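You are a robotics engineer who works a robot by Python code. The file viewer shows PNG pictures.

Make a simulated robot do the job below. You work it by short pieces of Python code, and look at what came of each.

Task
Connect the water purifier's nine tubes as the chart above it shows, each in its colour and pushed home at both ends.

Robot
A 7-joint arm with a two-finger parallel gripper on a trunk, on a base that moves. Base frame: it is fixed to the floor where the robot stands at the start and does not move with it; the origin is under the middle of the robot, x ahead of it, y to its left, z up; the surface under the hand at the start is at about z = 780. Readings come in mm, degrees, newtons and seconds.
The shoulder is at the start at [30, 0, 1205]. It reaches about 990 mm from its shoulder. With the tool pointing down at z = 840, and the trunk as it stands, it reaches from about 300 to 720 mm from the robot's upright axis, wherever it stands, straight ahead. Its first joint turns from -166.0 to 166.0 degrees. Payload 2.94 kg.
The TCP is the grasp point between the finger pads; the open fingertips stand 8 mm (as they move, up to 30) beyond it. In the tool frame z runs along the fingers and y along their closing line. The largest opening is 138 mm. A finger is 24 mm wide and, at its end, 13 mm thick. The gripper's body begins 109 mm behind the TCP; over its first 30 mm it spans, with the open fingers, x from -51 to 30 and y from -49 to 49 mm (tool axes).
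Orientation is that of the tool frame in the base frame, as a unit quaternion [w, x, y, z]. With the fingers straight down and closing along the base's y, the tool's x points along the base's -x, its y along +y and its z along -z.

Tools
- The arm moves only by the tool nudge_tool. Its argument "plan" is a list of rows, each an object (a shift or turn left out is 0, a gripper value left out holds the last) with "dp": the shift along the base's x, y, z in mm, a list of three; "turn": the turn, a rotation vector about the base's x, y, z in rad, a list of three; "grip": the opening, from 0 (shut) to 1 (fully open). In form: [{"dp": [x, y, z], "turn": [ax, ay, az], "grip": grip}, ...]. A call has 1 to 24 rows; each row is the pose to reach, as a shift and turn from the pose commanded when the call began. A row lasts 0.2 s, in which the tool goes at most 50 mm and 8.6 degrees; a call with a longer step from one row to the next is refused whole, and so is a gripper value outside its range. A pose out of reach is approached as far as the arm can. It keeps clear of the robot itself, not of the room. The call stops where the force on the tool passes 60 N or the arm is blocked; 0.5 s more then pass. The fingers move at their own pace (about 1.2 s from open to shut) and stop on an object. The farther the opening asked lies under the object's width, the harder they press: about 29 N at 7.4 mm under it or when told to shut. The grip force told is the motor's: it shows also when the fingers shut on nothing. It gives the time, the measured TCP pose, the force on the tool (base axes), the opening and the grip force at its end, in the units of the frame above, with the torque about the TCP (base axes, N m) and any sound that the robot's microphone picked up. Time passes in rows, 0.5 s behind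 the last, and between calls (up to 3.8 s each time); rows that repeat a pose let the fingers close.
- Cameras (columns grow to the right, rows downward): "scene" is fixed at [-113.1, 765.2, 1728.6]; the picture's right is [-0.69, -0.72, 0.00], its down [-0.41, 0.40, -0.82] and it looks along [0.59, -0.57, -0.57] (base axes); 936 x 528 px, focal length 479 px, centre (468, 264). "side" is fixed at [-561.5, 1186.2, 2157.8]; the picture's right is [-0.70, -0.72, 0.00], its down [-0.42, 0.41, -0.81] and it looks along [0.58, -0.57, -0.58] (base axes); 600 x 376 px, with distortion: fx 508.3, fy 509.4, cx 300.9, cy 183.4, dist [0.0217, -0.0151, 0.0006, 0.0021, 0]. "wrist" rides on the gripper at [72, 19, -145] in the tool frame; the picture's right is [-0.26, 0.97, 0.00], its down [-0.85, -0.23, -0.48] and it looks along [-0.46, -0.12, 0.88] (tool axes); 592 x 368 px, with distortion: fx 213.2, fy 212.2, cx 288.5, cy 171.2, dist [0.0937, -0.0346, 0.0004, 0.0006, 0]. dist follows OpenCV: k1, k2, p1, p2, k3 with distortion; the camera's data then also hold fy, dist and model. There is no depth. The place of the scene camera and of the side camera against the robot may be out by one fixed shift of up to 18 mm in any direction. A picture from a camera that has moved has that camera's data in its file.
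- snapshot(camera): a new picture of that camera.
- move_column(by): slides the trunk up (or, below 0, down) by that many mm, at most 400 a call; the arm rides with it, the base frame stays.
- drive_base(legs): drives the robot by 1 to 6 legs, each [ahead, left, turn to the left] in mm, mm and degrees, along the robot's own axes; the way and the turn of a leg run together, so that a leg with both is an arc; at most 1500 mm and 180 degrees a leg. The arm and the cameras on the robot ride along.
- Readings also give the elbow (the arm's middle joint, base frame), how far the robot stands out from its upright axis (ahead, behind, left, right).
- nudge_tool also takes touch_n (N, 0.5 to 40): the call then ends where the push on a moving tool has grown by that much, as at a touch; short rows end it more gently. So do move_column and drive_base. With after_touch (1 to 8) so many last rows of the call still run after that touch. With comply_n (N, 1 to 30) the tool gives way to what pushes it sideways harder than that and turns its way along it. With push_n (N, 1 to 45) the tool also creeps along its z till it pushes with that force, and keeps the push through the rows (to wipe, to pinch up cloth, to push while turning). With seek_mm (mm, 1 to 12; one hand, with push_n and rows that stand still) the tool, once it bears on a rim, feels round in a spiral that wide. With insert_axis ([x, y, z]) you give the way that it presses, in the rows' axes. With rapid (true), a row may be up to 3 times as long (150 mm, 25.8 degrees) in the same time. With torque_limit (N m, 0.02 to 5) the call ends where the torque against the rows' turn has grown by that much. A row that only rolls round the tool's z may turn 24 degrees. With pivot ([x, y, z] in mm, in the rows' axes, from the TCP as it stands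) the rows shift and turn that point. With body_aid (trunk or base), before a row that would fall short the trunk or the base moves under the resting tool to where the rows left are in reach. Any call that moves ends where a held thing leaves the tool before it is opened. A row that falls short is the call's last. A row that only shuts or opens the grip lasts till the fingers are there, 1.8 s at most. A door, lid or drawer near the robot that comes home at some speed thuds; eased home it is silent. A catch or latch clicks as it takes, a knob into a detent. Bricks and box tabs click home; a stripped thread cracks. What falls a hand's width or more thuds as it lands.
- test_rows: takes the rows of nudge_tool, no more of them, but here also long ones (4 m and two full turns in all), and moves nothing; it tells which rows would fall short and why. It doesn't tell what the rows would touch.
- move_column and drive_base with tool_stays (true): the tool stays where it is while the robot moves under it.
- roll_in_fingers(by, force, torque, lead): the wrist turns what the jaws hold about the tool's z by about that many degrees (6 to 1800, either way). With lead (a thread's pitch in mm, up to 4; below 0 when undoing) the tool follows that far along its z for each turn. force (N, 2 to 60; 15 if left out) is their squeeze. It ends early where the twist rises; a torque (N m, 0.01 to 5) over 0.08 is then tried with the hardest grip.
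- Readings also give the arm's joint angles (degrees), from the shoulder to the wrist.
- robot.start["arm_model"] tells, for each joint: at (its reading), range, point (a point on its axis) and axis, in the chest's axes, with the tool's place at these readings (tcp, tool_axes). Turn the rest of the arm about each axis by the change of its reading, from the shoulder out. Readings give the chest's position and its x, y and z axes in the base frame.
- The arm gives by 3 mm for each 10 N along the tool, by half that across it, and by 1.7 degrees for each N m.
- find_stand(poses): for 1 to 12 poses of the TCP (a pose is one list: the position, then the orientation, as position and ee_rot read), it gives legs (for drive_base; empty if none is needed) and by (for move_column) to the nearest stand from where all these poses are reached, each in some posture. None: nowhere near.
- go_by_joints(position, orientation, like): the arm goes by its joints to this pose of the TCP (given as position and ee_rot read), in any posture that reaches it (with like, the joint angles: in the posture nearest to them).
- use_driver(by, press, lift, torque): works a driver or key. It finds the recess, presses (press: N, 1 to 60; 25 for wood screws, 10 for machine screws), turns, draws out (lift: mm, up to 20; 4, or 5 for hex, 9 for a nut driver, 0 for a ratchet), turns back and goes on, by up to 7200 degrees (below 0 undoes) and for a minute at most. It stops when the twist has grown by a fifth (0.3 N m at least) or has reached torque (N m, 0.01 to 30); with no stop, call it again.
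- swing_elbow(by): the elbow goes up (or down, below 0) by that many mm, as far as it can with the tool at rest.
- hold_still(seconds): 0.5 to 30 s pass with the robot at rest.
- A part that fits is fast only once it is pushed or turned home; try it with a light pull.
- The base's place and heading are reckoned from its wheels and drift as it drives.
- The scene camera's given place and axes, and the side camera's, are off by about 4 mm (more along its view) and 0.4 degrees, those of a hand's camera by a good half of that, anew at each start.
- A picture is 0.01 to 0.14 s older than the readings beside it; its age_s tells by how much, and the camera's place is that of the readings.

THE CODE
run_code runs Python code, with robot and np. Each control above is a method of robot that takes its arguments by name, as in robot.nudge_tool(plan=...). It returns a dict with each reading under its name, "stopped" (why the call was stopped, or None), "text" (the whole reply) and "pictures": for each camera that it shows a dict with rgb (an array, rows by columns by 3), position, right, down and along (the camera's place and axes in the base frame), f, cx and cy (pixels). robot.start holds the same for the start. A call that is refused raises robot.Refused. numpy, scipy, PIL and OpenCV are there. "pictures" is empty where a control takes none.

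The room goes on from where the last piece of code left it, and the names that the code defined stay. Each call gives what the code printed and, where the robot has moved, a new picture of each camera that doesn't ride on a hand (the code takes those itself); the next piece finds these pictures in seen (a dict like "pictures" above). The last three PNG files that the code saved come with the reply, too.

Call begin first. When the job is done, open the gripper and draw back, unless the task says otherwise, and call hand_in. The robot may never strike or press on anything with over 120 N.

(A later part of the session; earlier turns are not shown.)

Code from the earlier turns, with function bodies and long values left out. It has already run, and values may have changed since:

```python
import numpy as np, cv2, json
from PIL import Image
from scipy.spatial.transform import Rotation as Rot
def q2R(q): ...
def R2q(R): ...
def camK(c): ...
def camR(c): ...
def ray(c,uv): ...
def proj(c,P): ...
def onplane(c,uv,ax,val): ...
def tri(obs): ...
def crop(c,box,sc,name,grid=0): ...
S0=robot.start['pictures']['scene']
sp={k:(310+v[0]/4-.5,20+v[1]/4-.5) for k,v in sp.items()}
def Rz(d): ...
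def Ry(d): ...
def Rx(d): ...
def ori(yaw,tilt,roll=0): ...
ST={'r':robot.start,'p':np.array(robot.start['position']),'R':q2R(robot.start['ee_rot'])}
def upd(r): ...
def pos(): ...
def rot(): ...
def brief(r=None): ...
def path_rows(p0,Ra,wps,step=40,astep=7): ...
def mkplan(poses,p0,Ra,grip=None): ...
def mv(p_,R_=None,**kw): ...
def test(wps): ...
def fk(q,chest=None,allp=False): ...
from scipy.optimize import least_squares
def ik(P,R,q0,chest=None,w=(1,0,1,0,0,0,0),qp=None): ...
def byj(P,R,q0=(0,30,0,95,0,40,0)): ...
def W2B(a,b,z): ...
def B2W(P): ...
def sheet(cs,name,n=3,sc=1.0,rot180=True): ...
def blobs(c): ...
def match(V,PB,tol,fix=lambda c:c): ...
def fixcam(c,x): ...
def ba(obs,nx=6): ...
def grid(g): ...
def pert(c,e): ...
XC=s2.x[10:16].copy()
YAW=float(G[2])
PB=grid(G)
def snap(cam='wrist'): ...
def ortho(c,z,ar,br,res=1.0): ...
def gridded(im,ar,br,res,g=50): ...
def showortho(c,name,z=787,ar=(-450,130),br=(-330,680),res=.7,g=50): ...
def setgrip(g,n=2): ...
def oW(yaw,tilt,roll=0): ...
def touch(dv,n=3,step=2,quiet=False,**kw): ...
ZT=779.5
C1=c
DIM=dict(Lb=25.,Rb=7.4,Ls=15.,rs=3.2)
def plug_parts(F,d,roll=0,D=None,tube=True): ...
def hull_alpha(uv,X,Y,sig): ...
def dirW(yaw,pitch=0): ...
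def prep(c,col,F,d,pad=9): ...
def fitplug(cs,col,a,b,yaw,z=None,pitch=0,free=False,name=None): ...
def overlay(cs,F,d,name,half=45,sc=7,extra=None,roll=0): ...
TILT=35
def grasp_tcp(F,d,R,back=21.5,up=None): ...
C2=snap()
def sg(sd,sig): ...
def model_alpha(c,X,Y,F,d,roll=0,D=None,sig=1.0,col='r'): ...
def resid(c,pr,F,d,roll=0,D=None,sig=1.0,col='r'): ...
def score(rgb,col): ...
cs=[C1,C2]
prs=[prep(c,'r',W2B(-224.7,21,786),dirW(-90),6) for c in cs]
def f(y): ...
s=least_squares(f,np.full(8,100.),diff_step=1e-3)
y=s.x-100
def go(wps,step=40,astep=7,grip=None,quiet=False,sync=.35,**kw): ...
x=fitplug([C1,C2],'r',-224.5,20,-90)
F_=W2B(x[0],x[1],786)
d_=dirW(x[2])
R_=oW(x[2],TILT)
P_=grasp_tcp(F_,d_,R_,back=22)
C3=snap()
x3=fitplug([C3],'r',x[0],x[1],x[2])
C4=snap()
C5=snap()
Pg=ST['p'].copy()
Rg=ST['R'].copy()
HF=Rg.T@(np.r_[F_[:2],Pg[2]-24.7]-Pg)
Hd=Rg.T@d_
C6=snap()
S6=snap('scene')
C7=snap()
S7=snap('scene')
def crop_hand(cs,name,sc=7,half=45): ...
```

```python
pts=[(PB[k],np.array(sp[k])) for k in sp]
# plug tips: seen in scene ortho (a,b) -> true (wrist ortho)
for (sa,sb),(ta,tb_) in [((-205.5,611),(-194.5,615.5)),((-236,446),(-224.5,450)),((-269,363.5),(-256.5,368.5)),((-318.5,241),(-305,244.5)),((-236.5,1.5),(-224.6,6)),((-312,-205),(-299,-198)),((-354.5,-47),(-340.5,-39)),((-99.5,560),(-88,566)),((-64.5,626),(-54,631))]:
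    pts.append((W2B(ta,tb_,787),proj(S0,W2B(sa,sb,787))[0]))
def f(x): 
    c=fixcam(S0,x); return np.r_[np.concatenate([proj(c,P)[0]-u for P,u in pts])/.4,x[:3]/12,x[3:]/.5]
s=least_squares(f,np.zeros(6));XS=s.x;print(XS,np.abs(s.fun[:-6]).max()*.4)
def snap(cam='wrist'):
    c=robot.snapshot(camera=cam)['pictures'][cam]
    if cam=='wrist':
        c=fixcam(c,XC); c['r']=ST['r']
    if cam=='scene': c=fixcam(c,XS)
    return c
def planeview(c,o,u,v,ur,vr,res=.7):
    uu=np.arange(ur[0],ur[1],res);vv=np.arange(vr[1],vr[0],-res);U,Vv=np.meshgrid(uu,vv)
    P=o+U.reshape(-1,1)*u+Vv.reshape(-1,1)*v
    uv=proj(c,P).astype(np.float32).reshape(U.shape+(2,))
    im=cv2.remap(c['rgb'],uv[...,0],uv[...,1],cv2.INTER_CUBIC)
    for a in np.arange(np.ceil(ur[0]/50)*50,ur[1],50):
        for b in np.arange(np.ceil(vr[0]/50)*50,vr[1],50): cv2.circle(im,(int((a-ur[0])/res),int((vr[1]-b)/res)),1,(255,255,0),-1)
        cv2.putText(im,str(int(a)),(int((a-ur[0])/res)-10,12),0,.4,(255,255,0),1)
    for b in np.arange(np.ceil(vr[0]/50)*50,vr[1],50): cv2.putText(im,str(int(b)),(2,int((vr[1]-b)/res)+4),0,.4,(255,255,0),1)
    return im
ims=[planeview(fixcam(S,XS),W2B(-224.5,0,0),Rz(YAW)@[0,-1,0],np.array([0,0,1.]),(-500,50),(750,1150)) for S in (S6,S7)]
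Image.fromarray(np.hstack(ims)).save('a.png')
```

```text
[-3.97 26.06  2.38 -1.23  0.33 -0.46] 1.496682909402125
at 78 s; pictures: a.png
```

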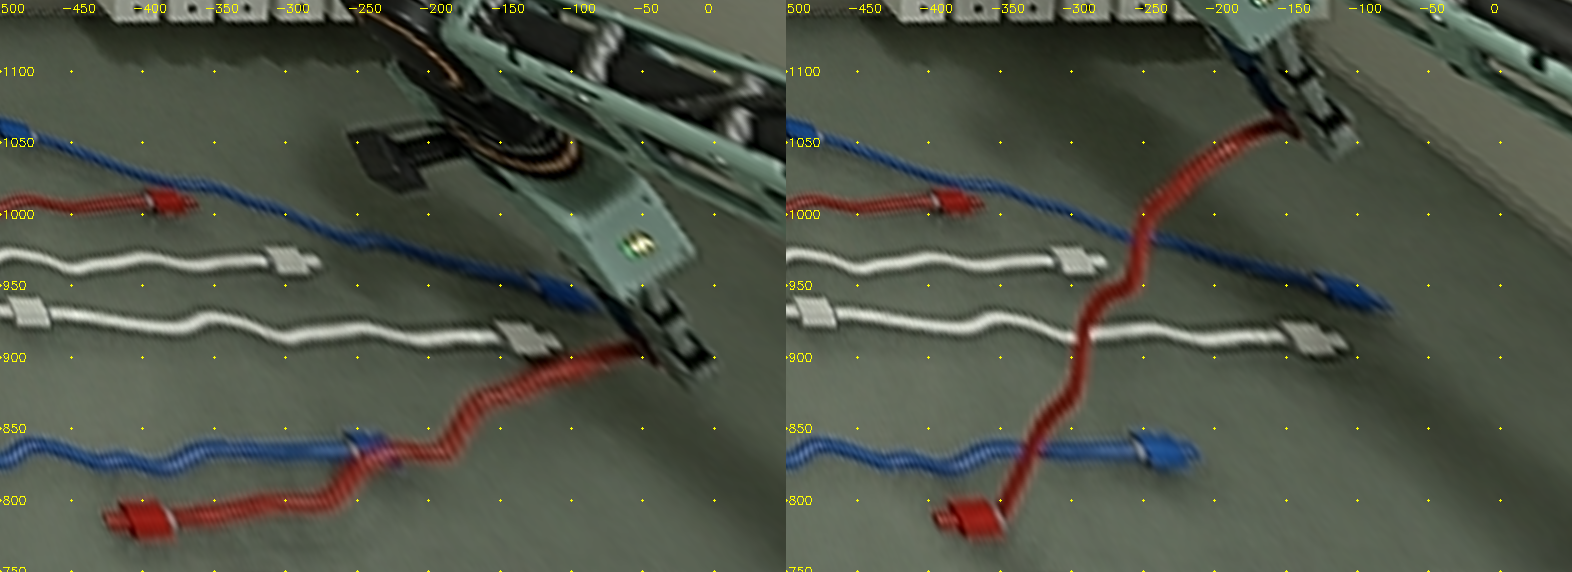

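```python
HF=np.array([HF[0],0,HF[2]]);Hd=np.array([-np.cos(np.radians(TILT)),0,np.sin(np.radians(TILT))])
N=dirW(0);LFT=Rz(YAW)@np.array([0,1.,0]);UP=np.array([0,0,1.])
def tcp_for(port,gap,R=None,off=(0,0)):
    "gap = plug front face to port face (15 = tip at the face)"
    R=oW(0,TILT) if R is None else R
    return PB[port]-gap*N+off[0]*LFT+off[1]*UP-R@HF
RI=oW(0,TILT)
go([(W2B(-150,150,1060),oW(-45,TILT)),(W2B(-110,188,1000),RI),(tcp_for('B1',45),RI)],step=20,astep=5)
def hole_fix(c,tol=4):
    "translation of the camera that best fits the visible port holes"
    b=blobs(c);ob=[]
    if len(b)==0: return np.zeros(3),0
    for k,P in PB.items():
        u=proj(c,P)[0];dd=np.linalg.norm(b[:,:2]-u,axis=1)
        if dd.min()<tol: ob.append((P,b[dd.argmin(),:2]))
    if not ob: return np.zeros(3),0
    s=least_squares(lambda t:np.r_[np.concatenate([(proj(c,P-t)[0]-u)/.15 for P,u in ob]),t/1.5],np.zeros(3),loss='soft_l1',f_scale=2)
    return s.x,len(ob)
c=snap();t,n=hole_fix(c);print(t,n,'true-cmd in W',(pos()+t-ST['p'])@Rz(YAW))
overlay([c],pos()+rot()@HF,rot()@Hd,'a.png',extra=[PB['B1']-t],sc=9)
Image.fromarray(c['rgb'][::-1,::-1]).resize((1184,736),Image.BICUBIC).save('c.png')
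```

```text
pos [687.8, 181.4, 931.1] F [0.4, -0.4, 0.3] gap 15.3 gf 29.3 q [-13.1, 28.5, 5.4, 89.1, -13.8, 28.1, 16.9] stop None {}
[-0.87 -0.18  1.44] 7 true-cmd in W [-1.18  0.68  0.44]
at 83 s; pictures: scene, side, a.png, c.png
```

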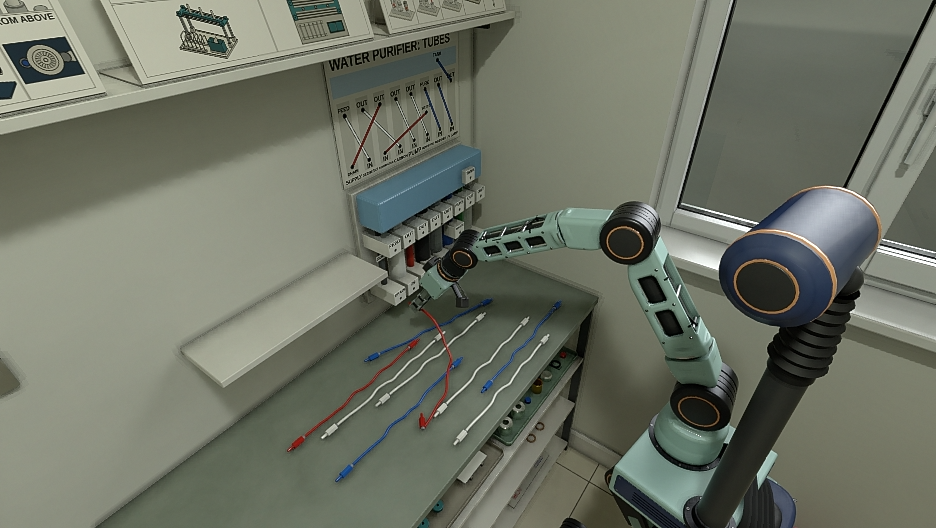

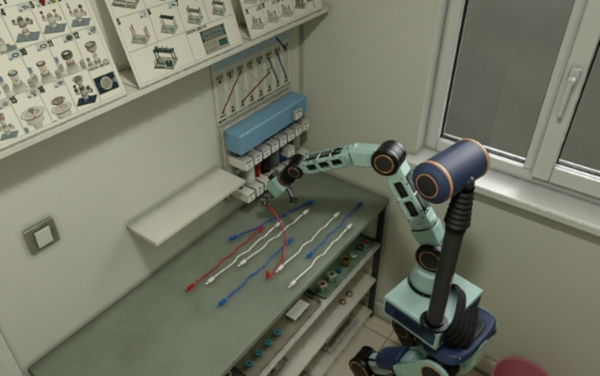

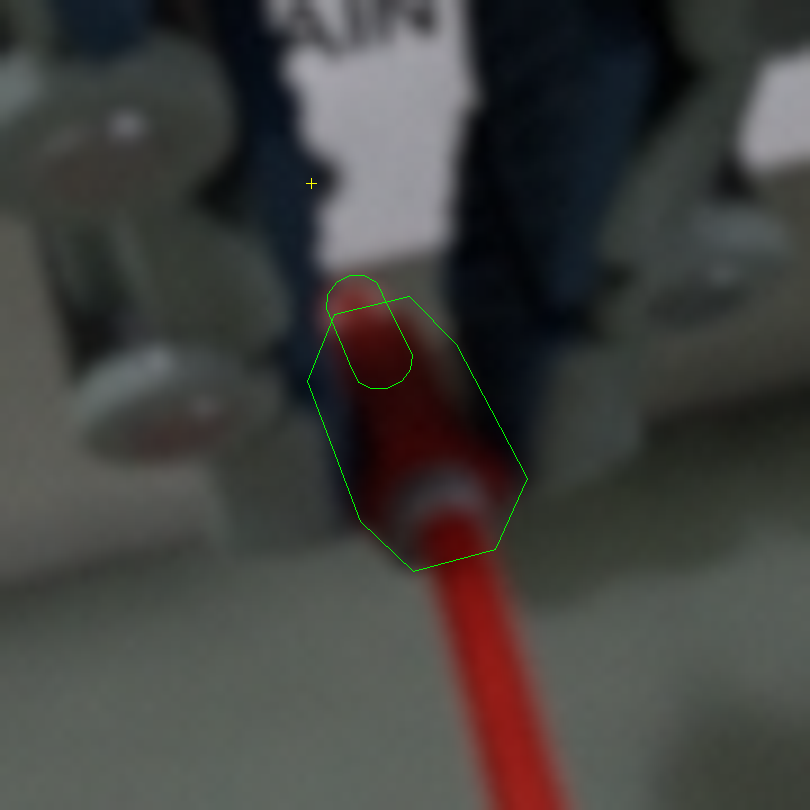

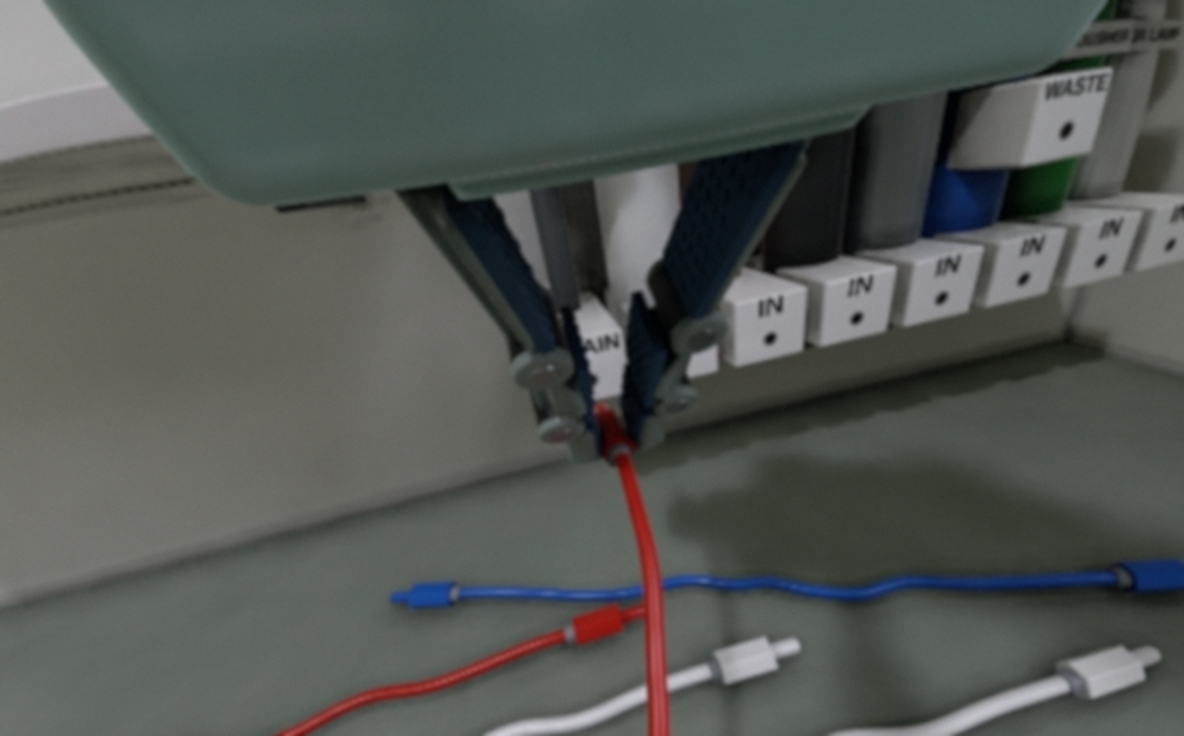

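```python
ST['p']=ST['p']+0.7*(pos()+t-ST['p'])
def gapnow(port): 
    v=(pos()+rot()@HF-PB[port])@Rz(YAW); return v
mv(tcp_for('B1',21),RI,sync=0)
print(gapnow('B1'))
r=touch(N*22,4,1); print(gapnow('B1'),np.array(r['force'])@Rz(YAW)); print(r['text'])
c=snap();crop_hand([c],'a.png',9)
```

```text
pos [714.8, 184.9, 932.7] F [-0.1, 0.6, -0.2] gap 15.3 gf 28.8 q [-12.5, 32.4, 5.9, 82.6, -13.3, 30.8, 15.5] stop None {}
[-18.23  -0.19   0.09]
pos [724.5, 186.9, 933.0] F [-0.3, 0.5, -1.1] gap 15.3 gf 28.6 q [-12.4, 34.0, 6.1, 79.8, -13.1, 31.9, 15.1] stop stopped in row 14: the force on the tool changed by as much as was asked; the commanded pose now lies on the row's line, as far along as the tool got {}
[-8.33  0.1   0.39] [-0.21  0.55 -1.1 ]
clock: 87.0
position: [724.5, 186.9, 933.0]
ee_rot: [0.3, -0.086, 0.95, 0.027]
force: [-0.3, 0.5, -1.1]
torque: [0.01, -0.01, 0.03]
finger_gap: 15.3
gripper_force: 28.6
joint angles: [-12.4, 34.0, 6.1, 79.8, -13.1, 31.9, 15.1]
elbow: [253.6, 51.8, 1262.3]
joints allow a turn about the tool's z of: [200.0, -220.0]
trunk travel left (down, up): [-205.0, 249.0]
robot x, y, heading: [-0.3, 0.2, -0.0]
stands out: [754.0, 283.0, 283.0, 283.0]
chest position: [-0.7, 0.0, 984.6]
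chest axes: [[1.0, 0.0, 0.0], [0.0, 1.0, -0.0001], [0.0, 0.0001, 1.0]]
stopped in row 14: the force on the tool changed by as much as was asked; the commanded pose now lies on the row's line, as far along as the tool got
at 87 s; pictures: scene, side, a.png
```

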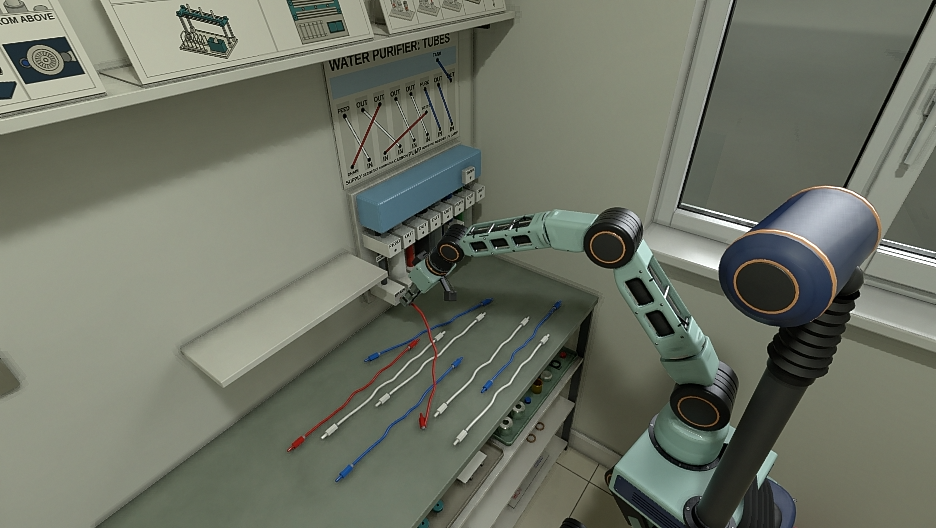

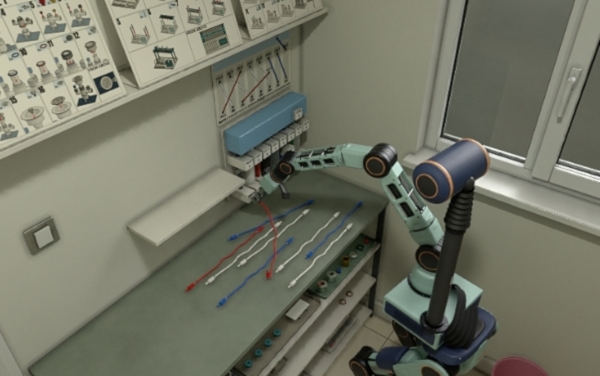

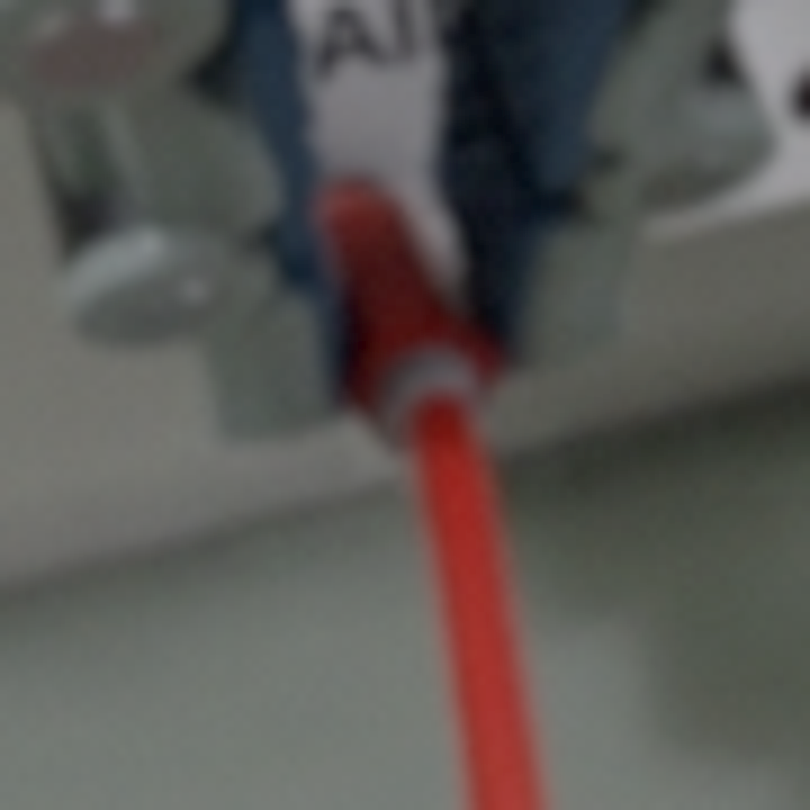

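```python
def stepf(dv,port,n=3):
    dv=np.array(dv,float)
    r=upd(robot.nudge_tool(plan=[{'dp':[float(x) for x in dv]}]*n)); ST['p']=ST['p']+dv
    F=np.array(r['force'])@Rz(YAW)
    ex=[l for l in r['text'].split('\n') if any(w in l.lower() for w in('sound','click','heard','microph','thud'))]
    print('cmd',((ST['p']+ST['R']@HF-PB[port])@Rz(YAW)),'meas',gapnow(port),'F',F,'gap',r['finger_gap'],r['stopped'] or '',ex)
    return F
for i in range(10):
    F=stepf(N*1.5,'B1')
    if -F[0]>24: break
c=snap();crop_hand([c],'a.png',9)
print(ST['r']['text'])
```

```text
cmd [-6.85  0.    0.  ] meas [-8.29 -0.01  0.34] F [-2.18  0.9   0.  ] gap 15.3  []
cmd [-5.35  0.    0.  ] meas [-7.55  0.21 -1.07] F [-3.09  1.47 -0.5 ] gap 15.3  []
cmd [-3.85  0.    0.  ] meas [-6.12  0.25 -0.67] F [-2.55  1.07  0.9 ] gap 15.3  []
cmd [-2.35  0.    0.  ] meas [-5.67  0.53 -0.49] F [-4.58  1.63  0.6 ] gap 15.3  []
cmd [-0.85  0.    0.  ] meas [-5.4   0.58 -0.45] F [-6.05  1.39 -0.5 ] gap 15.3  []
cmd [0.65 0.   0.  ] meas [-3.08  0.7  -0.31] F [-9.39  1.48 -0.7 ] gap 15.3  []
cmd [2.15 0.   0.  ] meas [-2.43  0.12 -0.16] F [-11.72   1.49   0.9 ] gap 15.3  []
cmd [3.65 0.   0.  ] meas [-2.18  0.12 -0.23] F [-12.18   1.17   0.4 ] gap 15.3  []
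cmd [5.15 0.   0.  ] meas [0.07 0.48 0.54] F [-9.67  1.02  0.1 ] gap 15.3  ['heard: snap']
cmd [6.65 0.   0.  ] meas [1.43 0.14 0.64] F [-10.42   0.24   0.7 ] gap 15.3  []
clock: 94.0
position: [734.4, 188.7, 933.6]
ee_rot: [0.294, -0.087, 0.951, 0.026]
force: [-10.3, -1.6, 0.7]
mean force: [-10.81, -1.27, 0.19]
torque: [-0.04, 0.23, 0.04]
finger_gap: 15.3
gripper_force: 29.3
joint angles: [-12.2, 36.2, 6.5, 75.8, -12.8, 34.5, 14.2]
elbow: [264.0, 52.3, 1255.7]
joints allow a turn about the tool's z of: [200.0, -210.0]
trunk travel left (down, up): [-205.0, 249.0]
robot x, y, heading: [-0.4, 0.2, -0.0]
stands out: [763.0, 283.0, 283.0, 283.0]
chest position: [-0.8, 0.6, 985.2]
chest axes: [[1.0, 0.0, 0.0012], [0.0, 1.0, 0.0001], [-0.0012, -0.0001, 1.0]]
at 94 s; pictures: scene, side, a.png
```

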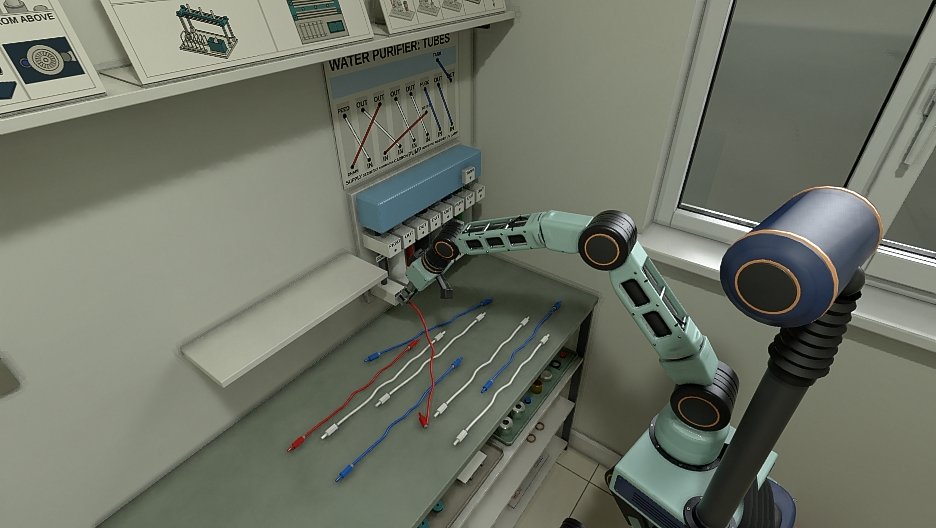

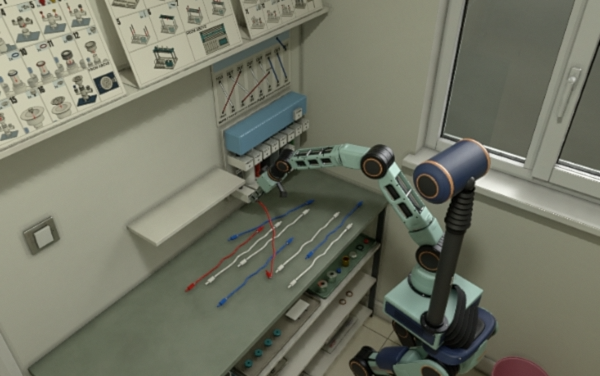

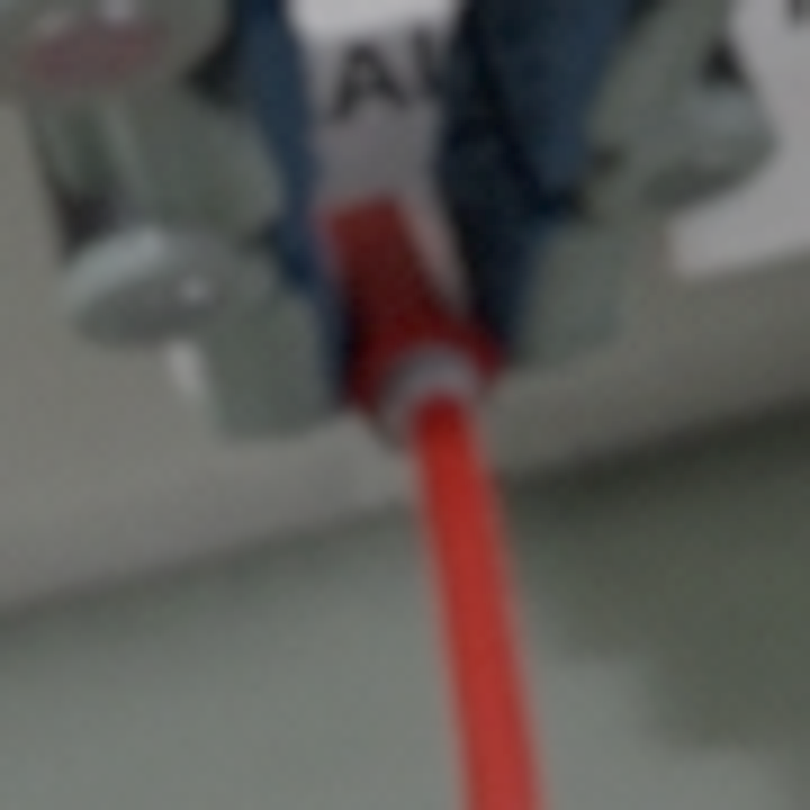

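```python
for i in range(6):
    F=stepf(N*1.5,'B1')
    if -F[0]>19: break
F=stepf(-N*(abs(F[0])*0.4),'B1')
for i in range(6):
    F=stepf(-N*1.5,'B1')
    if F[0]>5: break
F=stepf(N*2,'B1')
c=snap();crop_hand([c],'a.png',9)
```

```text
cmd [8.15 0.   0.  ] meas [1.47 0.12 0.76] F [-14.61   0.69   1.  ] gap 15.3  []
cmd [9.65 0.   0.  ] meas [1.4  0.05 0.48] F [-19.45  -0.27   1.3 ] gap 15.3  []
cmd [1.87 0.   0.  ] meas [1.42 0.05 0.47] F [-1.34  0.44 -0.5 ] gap 15.3  []
cmd [0.37 0.   0.  ] meas [ 1.4  -0.01  0.49] F [ 1.79  0.9  -0.4 ] gap 15.3  []
cmd [-1.13  0.    0.  ] meas [ 2.51 -0.6  -1.08] F [ 4.69  0.07 -0.8 ] gap 15.3  []
cmd [-2.63  0.    0.  ] meas [ 2.35 -0.7  -1.19] F [ 9.64  1.62 -0.8 ] gap 15.3  []
cmd [-0.63  0.    0.  ] meas [ 2.36 -0.61 -1.12] F [ 4.52  1.42 -1.6 ] gap 15.3  []
at 99 s; pictures: scene, side, a.png
```

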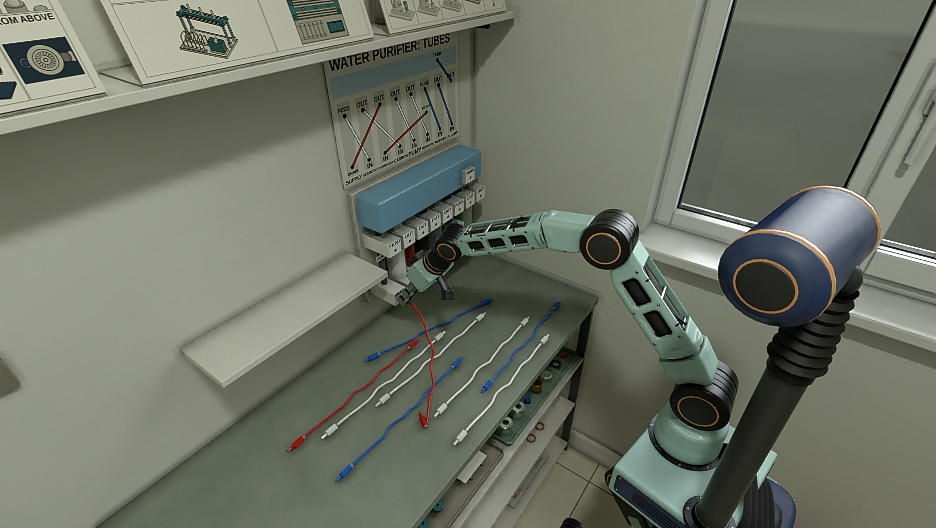

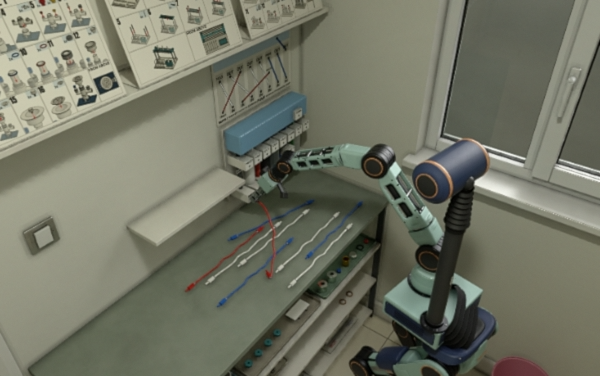

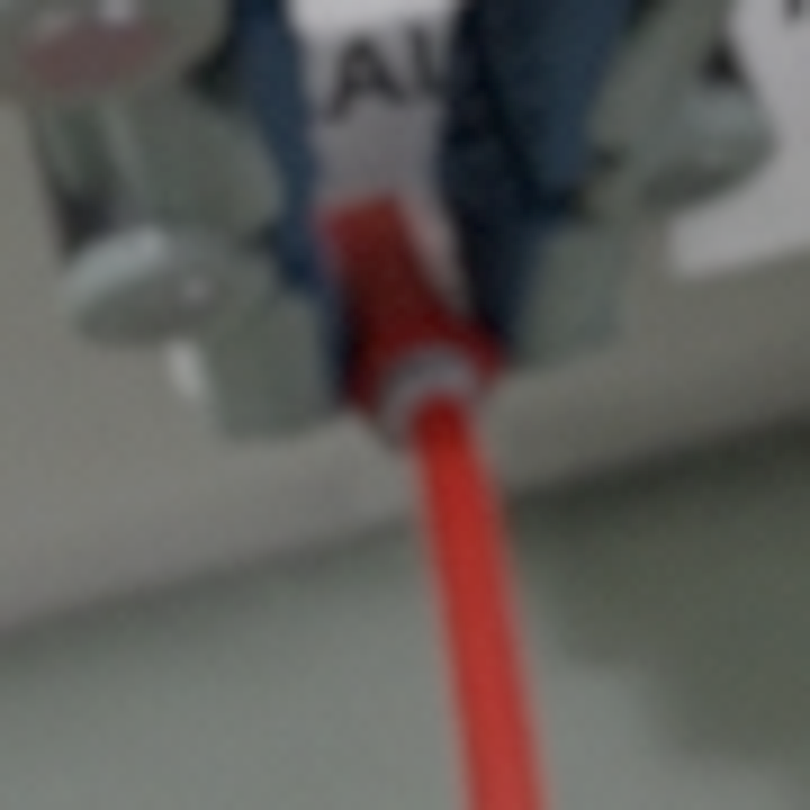

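```python
F=stepf(N*2,'B1')
setgrip(0.21,2)
mv(ST['p']-ST['R'][:,2]*40,step=10)
c0=snap()
mv(W2B(-230,250,980),oW(0,0),grip=1.0)
c=snap();showortho(c,'a.png')
S=snap('scene');crop(S,(330,240,570,480),4,'b.png')
crop_hand([c0],'c.png',6,70)
```

```text
cmd [1.37 0.   0.  ] meas [ 2.38 -0.55 -1.04] F [0.53 0.72 0.2 ] gap 15.3  []
pos [711.4, 185.2, 966.2] F [-0.9, -0.1, 1.4] gap 28.7 gf 0.1 q [-12.1, 30.4, 6.6, 80.4, -12.4, 34.9, 14.4] stop None {}
pos [522.8, 215.0, 979.4] F [0.4, 0.9, 0.9] gap 138.1 gf 0.1 q [-16.3, 26.2, 10.6, 76.7, -4.9, 77.4, 17.0] stop None {}
at 103 s; pictures: scene, side, a.png, b.png, c.png
```

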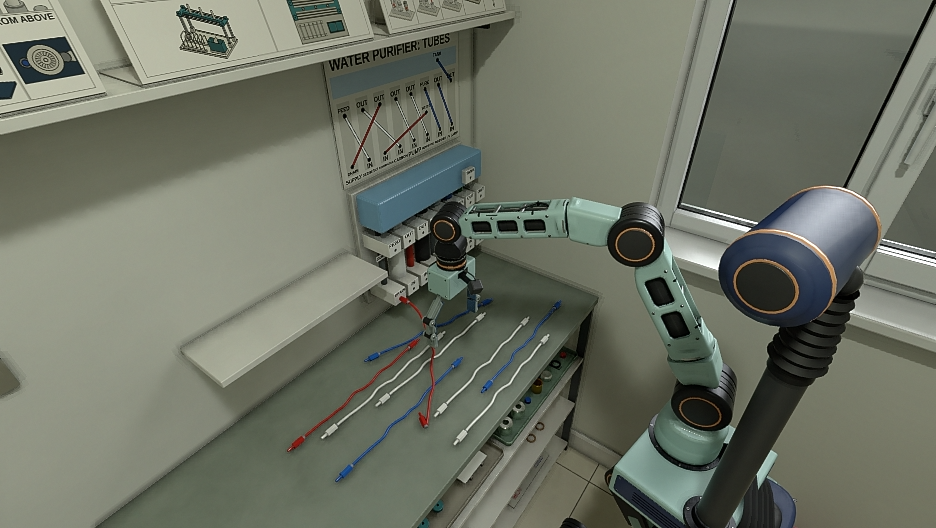

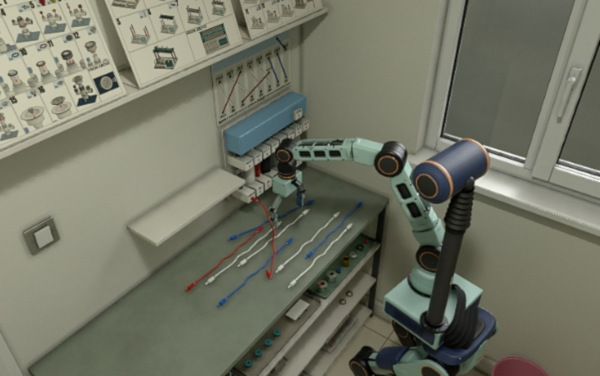

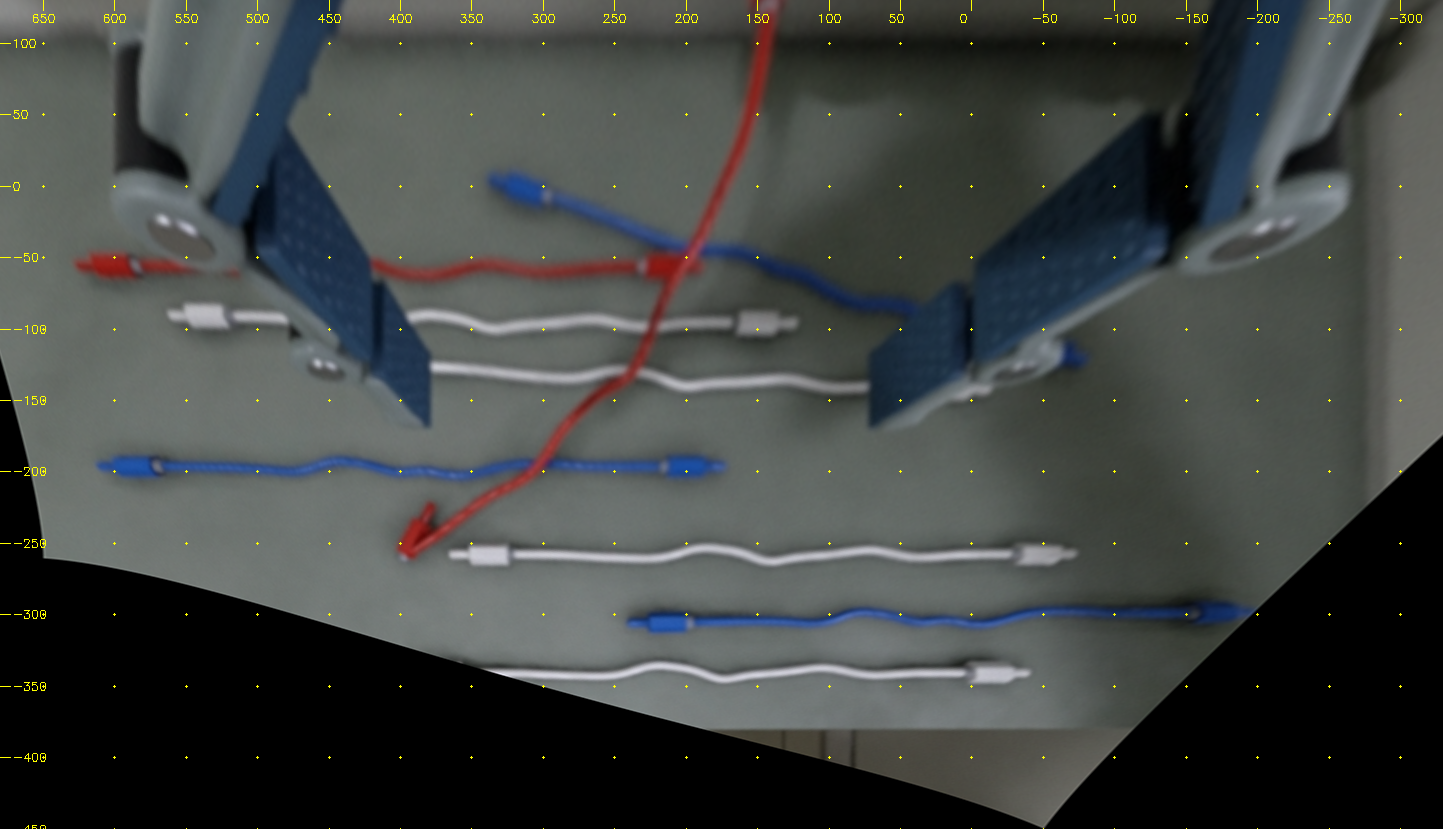

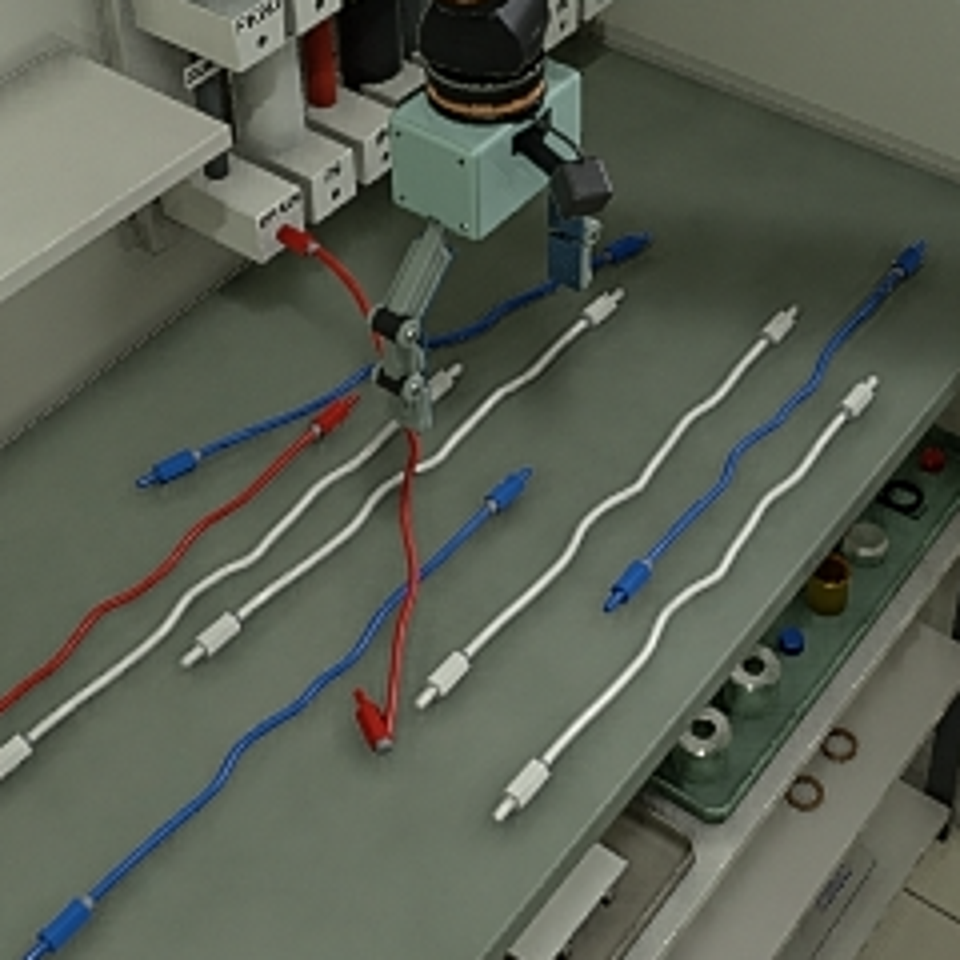

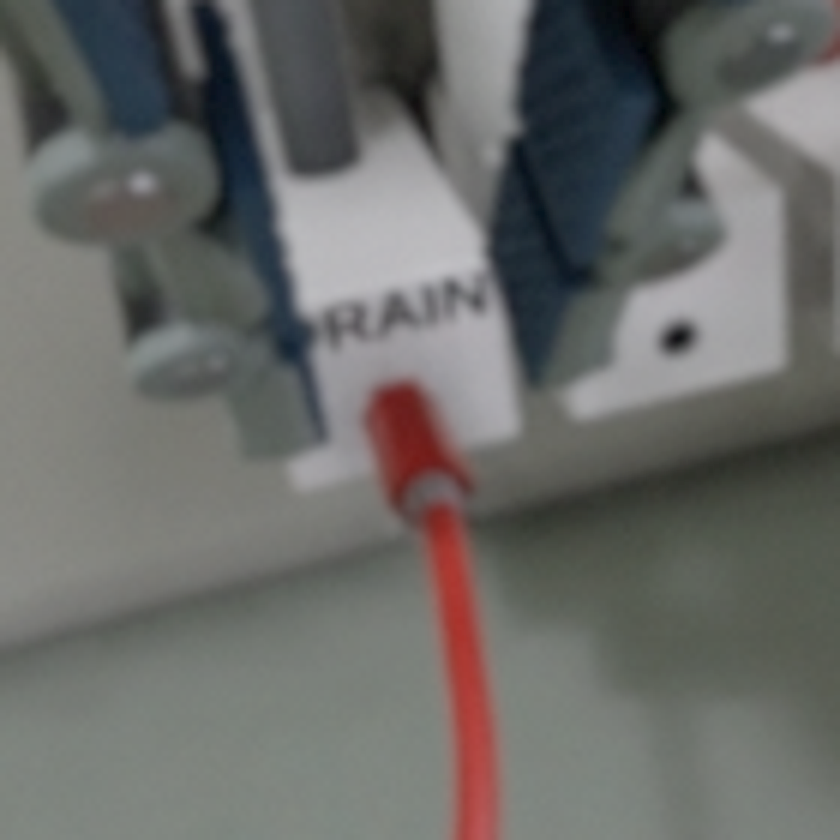

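```python
ZP=786.7
def look_plug(col,a,b,yaw,name='a.png',h=30,tilt=None,grip=.3,view0=True):
    "two views: from overhead and from the pre-grasp pose"
    tilt=TILT if tilt is None else tilt
    F=W2B(a,b,ZP);d=dirW(yaw);cs=[]
    if view0:
        mv(F+8*d+[0,0,85],oW(yaw,-8),grip=.6); cs.append(snap())
        x=fitplug(cs,col,a,b,yaw,z=ZP);print('v0',x);a,b,yaw=x[:3];F=W2B(a,b,ZP);d=dirW(yaw)
    R=oW(yaw,tilt);P=grasp_tcp(F,d,R,back=22)
    mv(P+[0,0,h],R,grip=grip);cs.append(snap())
    x1=fitplug(cs[-1:],col,a,b,yaw,z=ZP);print('v1',x1)
    x=fitplug(cs,col,a,b,yaw,z=ZP,name=name);print('both',x)
    ST['cs']=cs
    return x
def grab(x,col,name='a.png',open_=.2,back=22,tilt=None):
    global HF,Hd
    tilt=TILT if tilt is None else tilt
    F=W2B(x[0],x[1],ZP);d=dirW(x[2]);R=oW(x[2],tilt);P=grasp_tcp(F,d,R,back=back)
    mv(P+[0,0,20],R,grip=open_,quiet=True); mv(P+[0,0,6],R,step=8,quiet=True)
    r=touch([0,0,-11],2.5,1.5)
    zc=ZT+29*np.cos(np.radians(tilt))+12*np.sin(np.radians(tilt))
    print('touch height err',pos()[2]-zc)
    if not r['stopped'] or abs(pos()[2]-zc)>3: 
        overlay([snap()],F,d,name); raise RuntimeError('touch odd')
    mv(ST['p']+[0,0,1.0],sync=0,quiet=True)
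    c4=snap(); setgrip(0,3);brief(); c5=snap()
    Pg=ST['p'].copy();Rg=ST['R'].copy()
    HF=Rg.T@(np.r_[F[:2],Pg[2]-(zc+1-ZP)]-Pg); print('HF',HF); HF[1]=0
    Hd=np.array([-np.cos(np.radians(tilt)),0,np.sin(np.radians(tilt))])
    overlay([c4,c5],F,d,name); ST['c5']=c5
mv(W2B(-330,380,950),oW(90,-8))
x=look_plug('w',-340,387,90)
```

```text
pos [402.3, 323.6, 949.4] F [-0.7, 0.1, 0.8] gap 138.1 gf 0.0 q [-23.6, 25.5, 29.0, 85.9, -18.7, 77.8, -44.4] stop None {}
pos [390.8, 338.3, 870.8] F [-0.7, -0.1, 0.2] gap 83.0 gf 0.0 q [-26.3, 29.9, 27.9, 93.1, -21.6, 66.9, -39.0] stop None {}
v0 [-342.66  384.74   89.91  786.7     0.  ]
pos [395.4, 296.6, 843.3] F [0.3, 0.3, 0.2] gap 41.8 gf 0.0 q [22.4, 30.7, 51.6, 117.9, 18.6, 34.5, -91.7] stop None {}
v1 [-341.53  386.17   90.29  786.7     0.  ]
both [-342.13  385.16   90.38  786.7     0.  ]
at 109 s; pictures: scene, side, a.png
```

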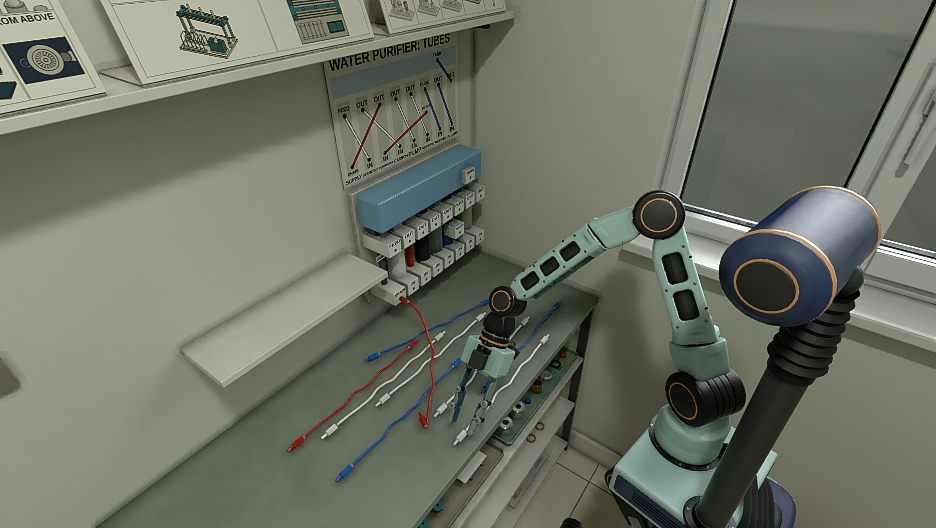

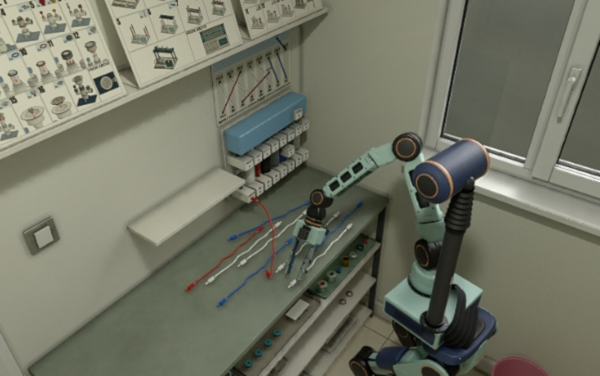

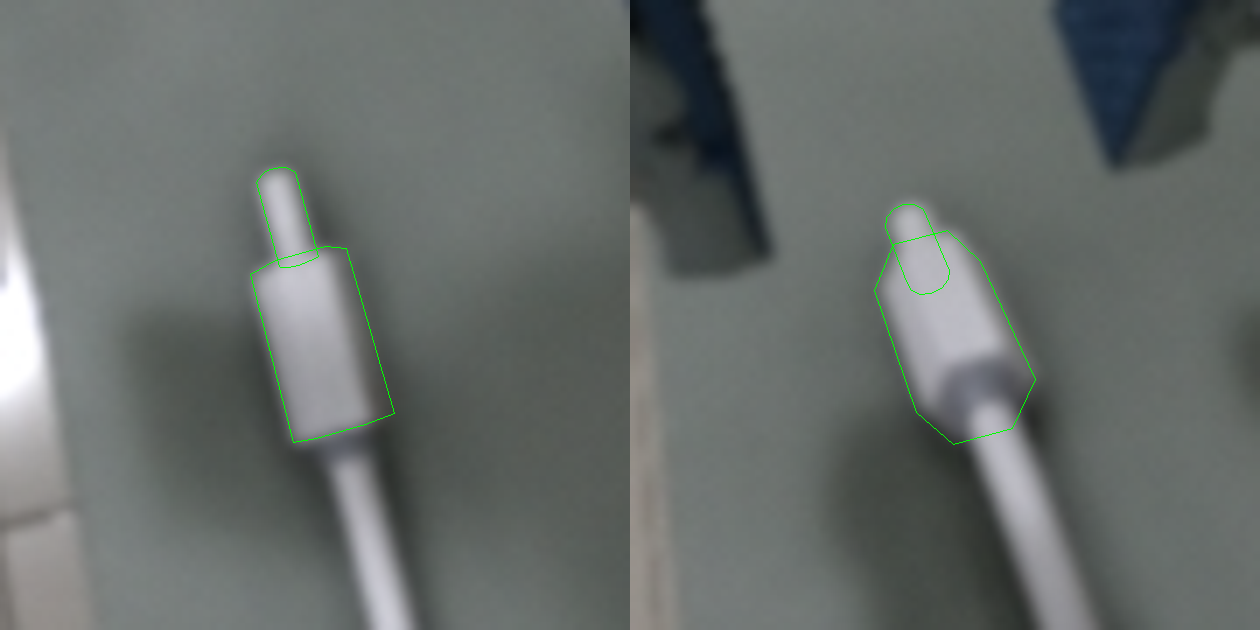

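```python
grab(x,'w')
mv(ST['p']+[0,0,30],step=10)
mv(W2B(-320,290,1010),step=20)
S=snap('scene');crop(S,(370,230,610,470),4,'b.png')
crop_hand([ST['c5'],snap()],'c.png',6)
```

```text
pos [395.8, 297.3, 809.6] F [0.9, -0.4, 0.0] gap 27.6 gf 0.0 q [20.3, 35.0, 49.4, 118.5, 16.5, 30.7, -92.5] stop stopped in row 7: the force on the tool changed by as much as was asked; the commanded pose now lies on the row's line, as far along as the tool got {}
touch height err -0.538326520593273
pos [394.3, 298.9, 812.1] F [-0.7, 0.6, 0.3] gap 15.1 gf 29.4 q [20.1, 34.9, 49.4, 118.4, 16.6, 30.8, -92.3] stop None {}
HF [-9.92 -0.45 36.78]
pos [395.6, 300.1, 842.9] F [0.9, -0.2, -0.1] gap 15.1 gf 28.7 q [21.8, 31.1, 51.5, 117.3, 17.8, 35.0, -90.9] stop None {}
pos [426.2, 236.4, 1011.0] F [-0.6, 0.6, 0.3] gap 15.1 gf 28.7 q [36.7, 16.3, 56.9, 102.0, 23.1, 65.6, -91.0] stop None {}
at 118 s; pictures: scene, side, a.png, b.png, c.png
```

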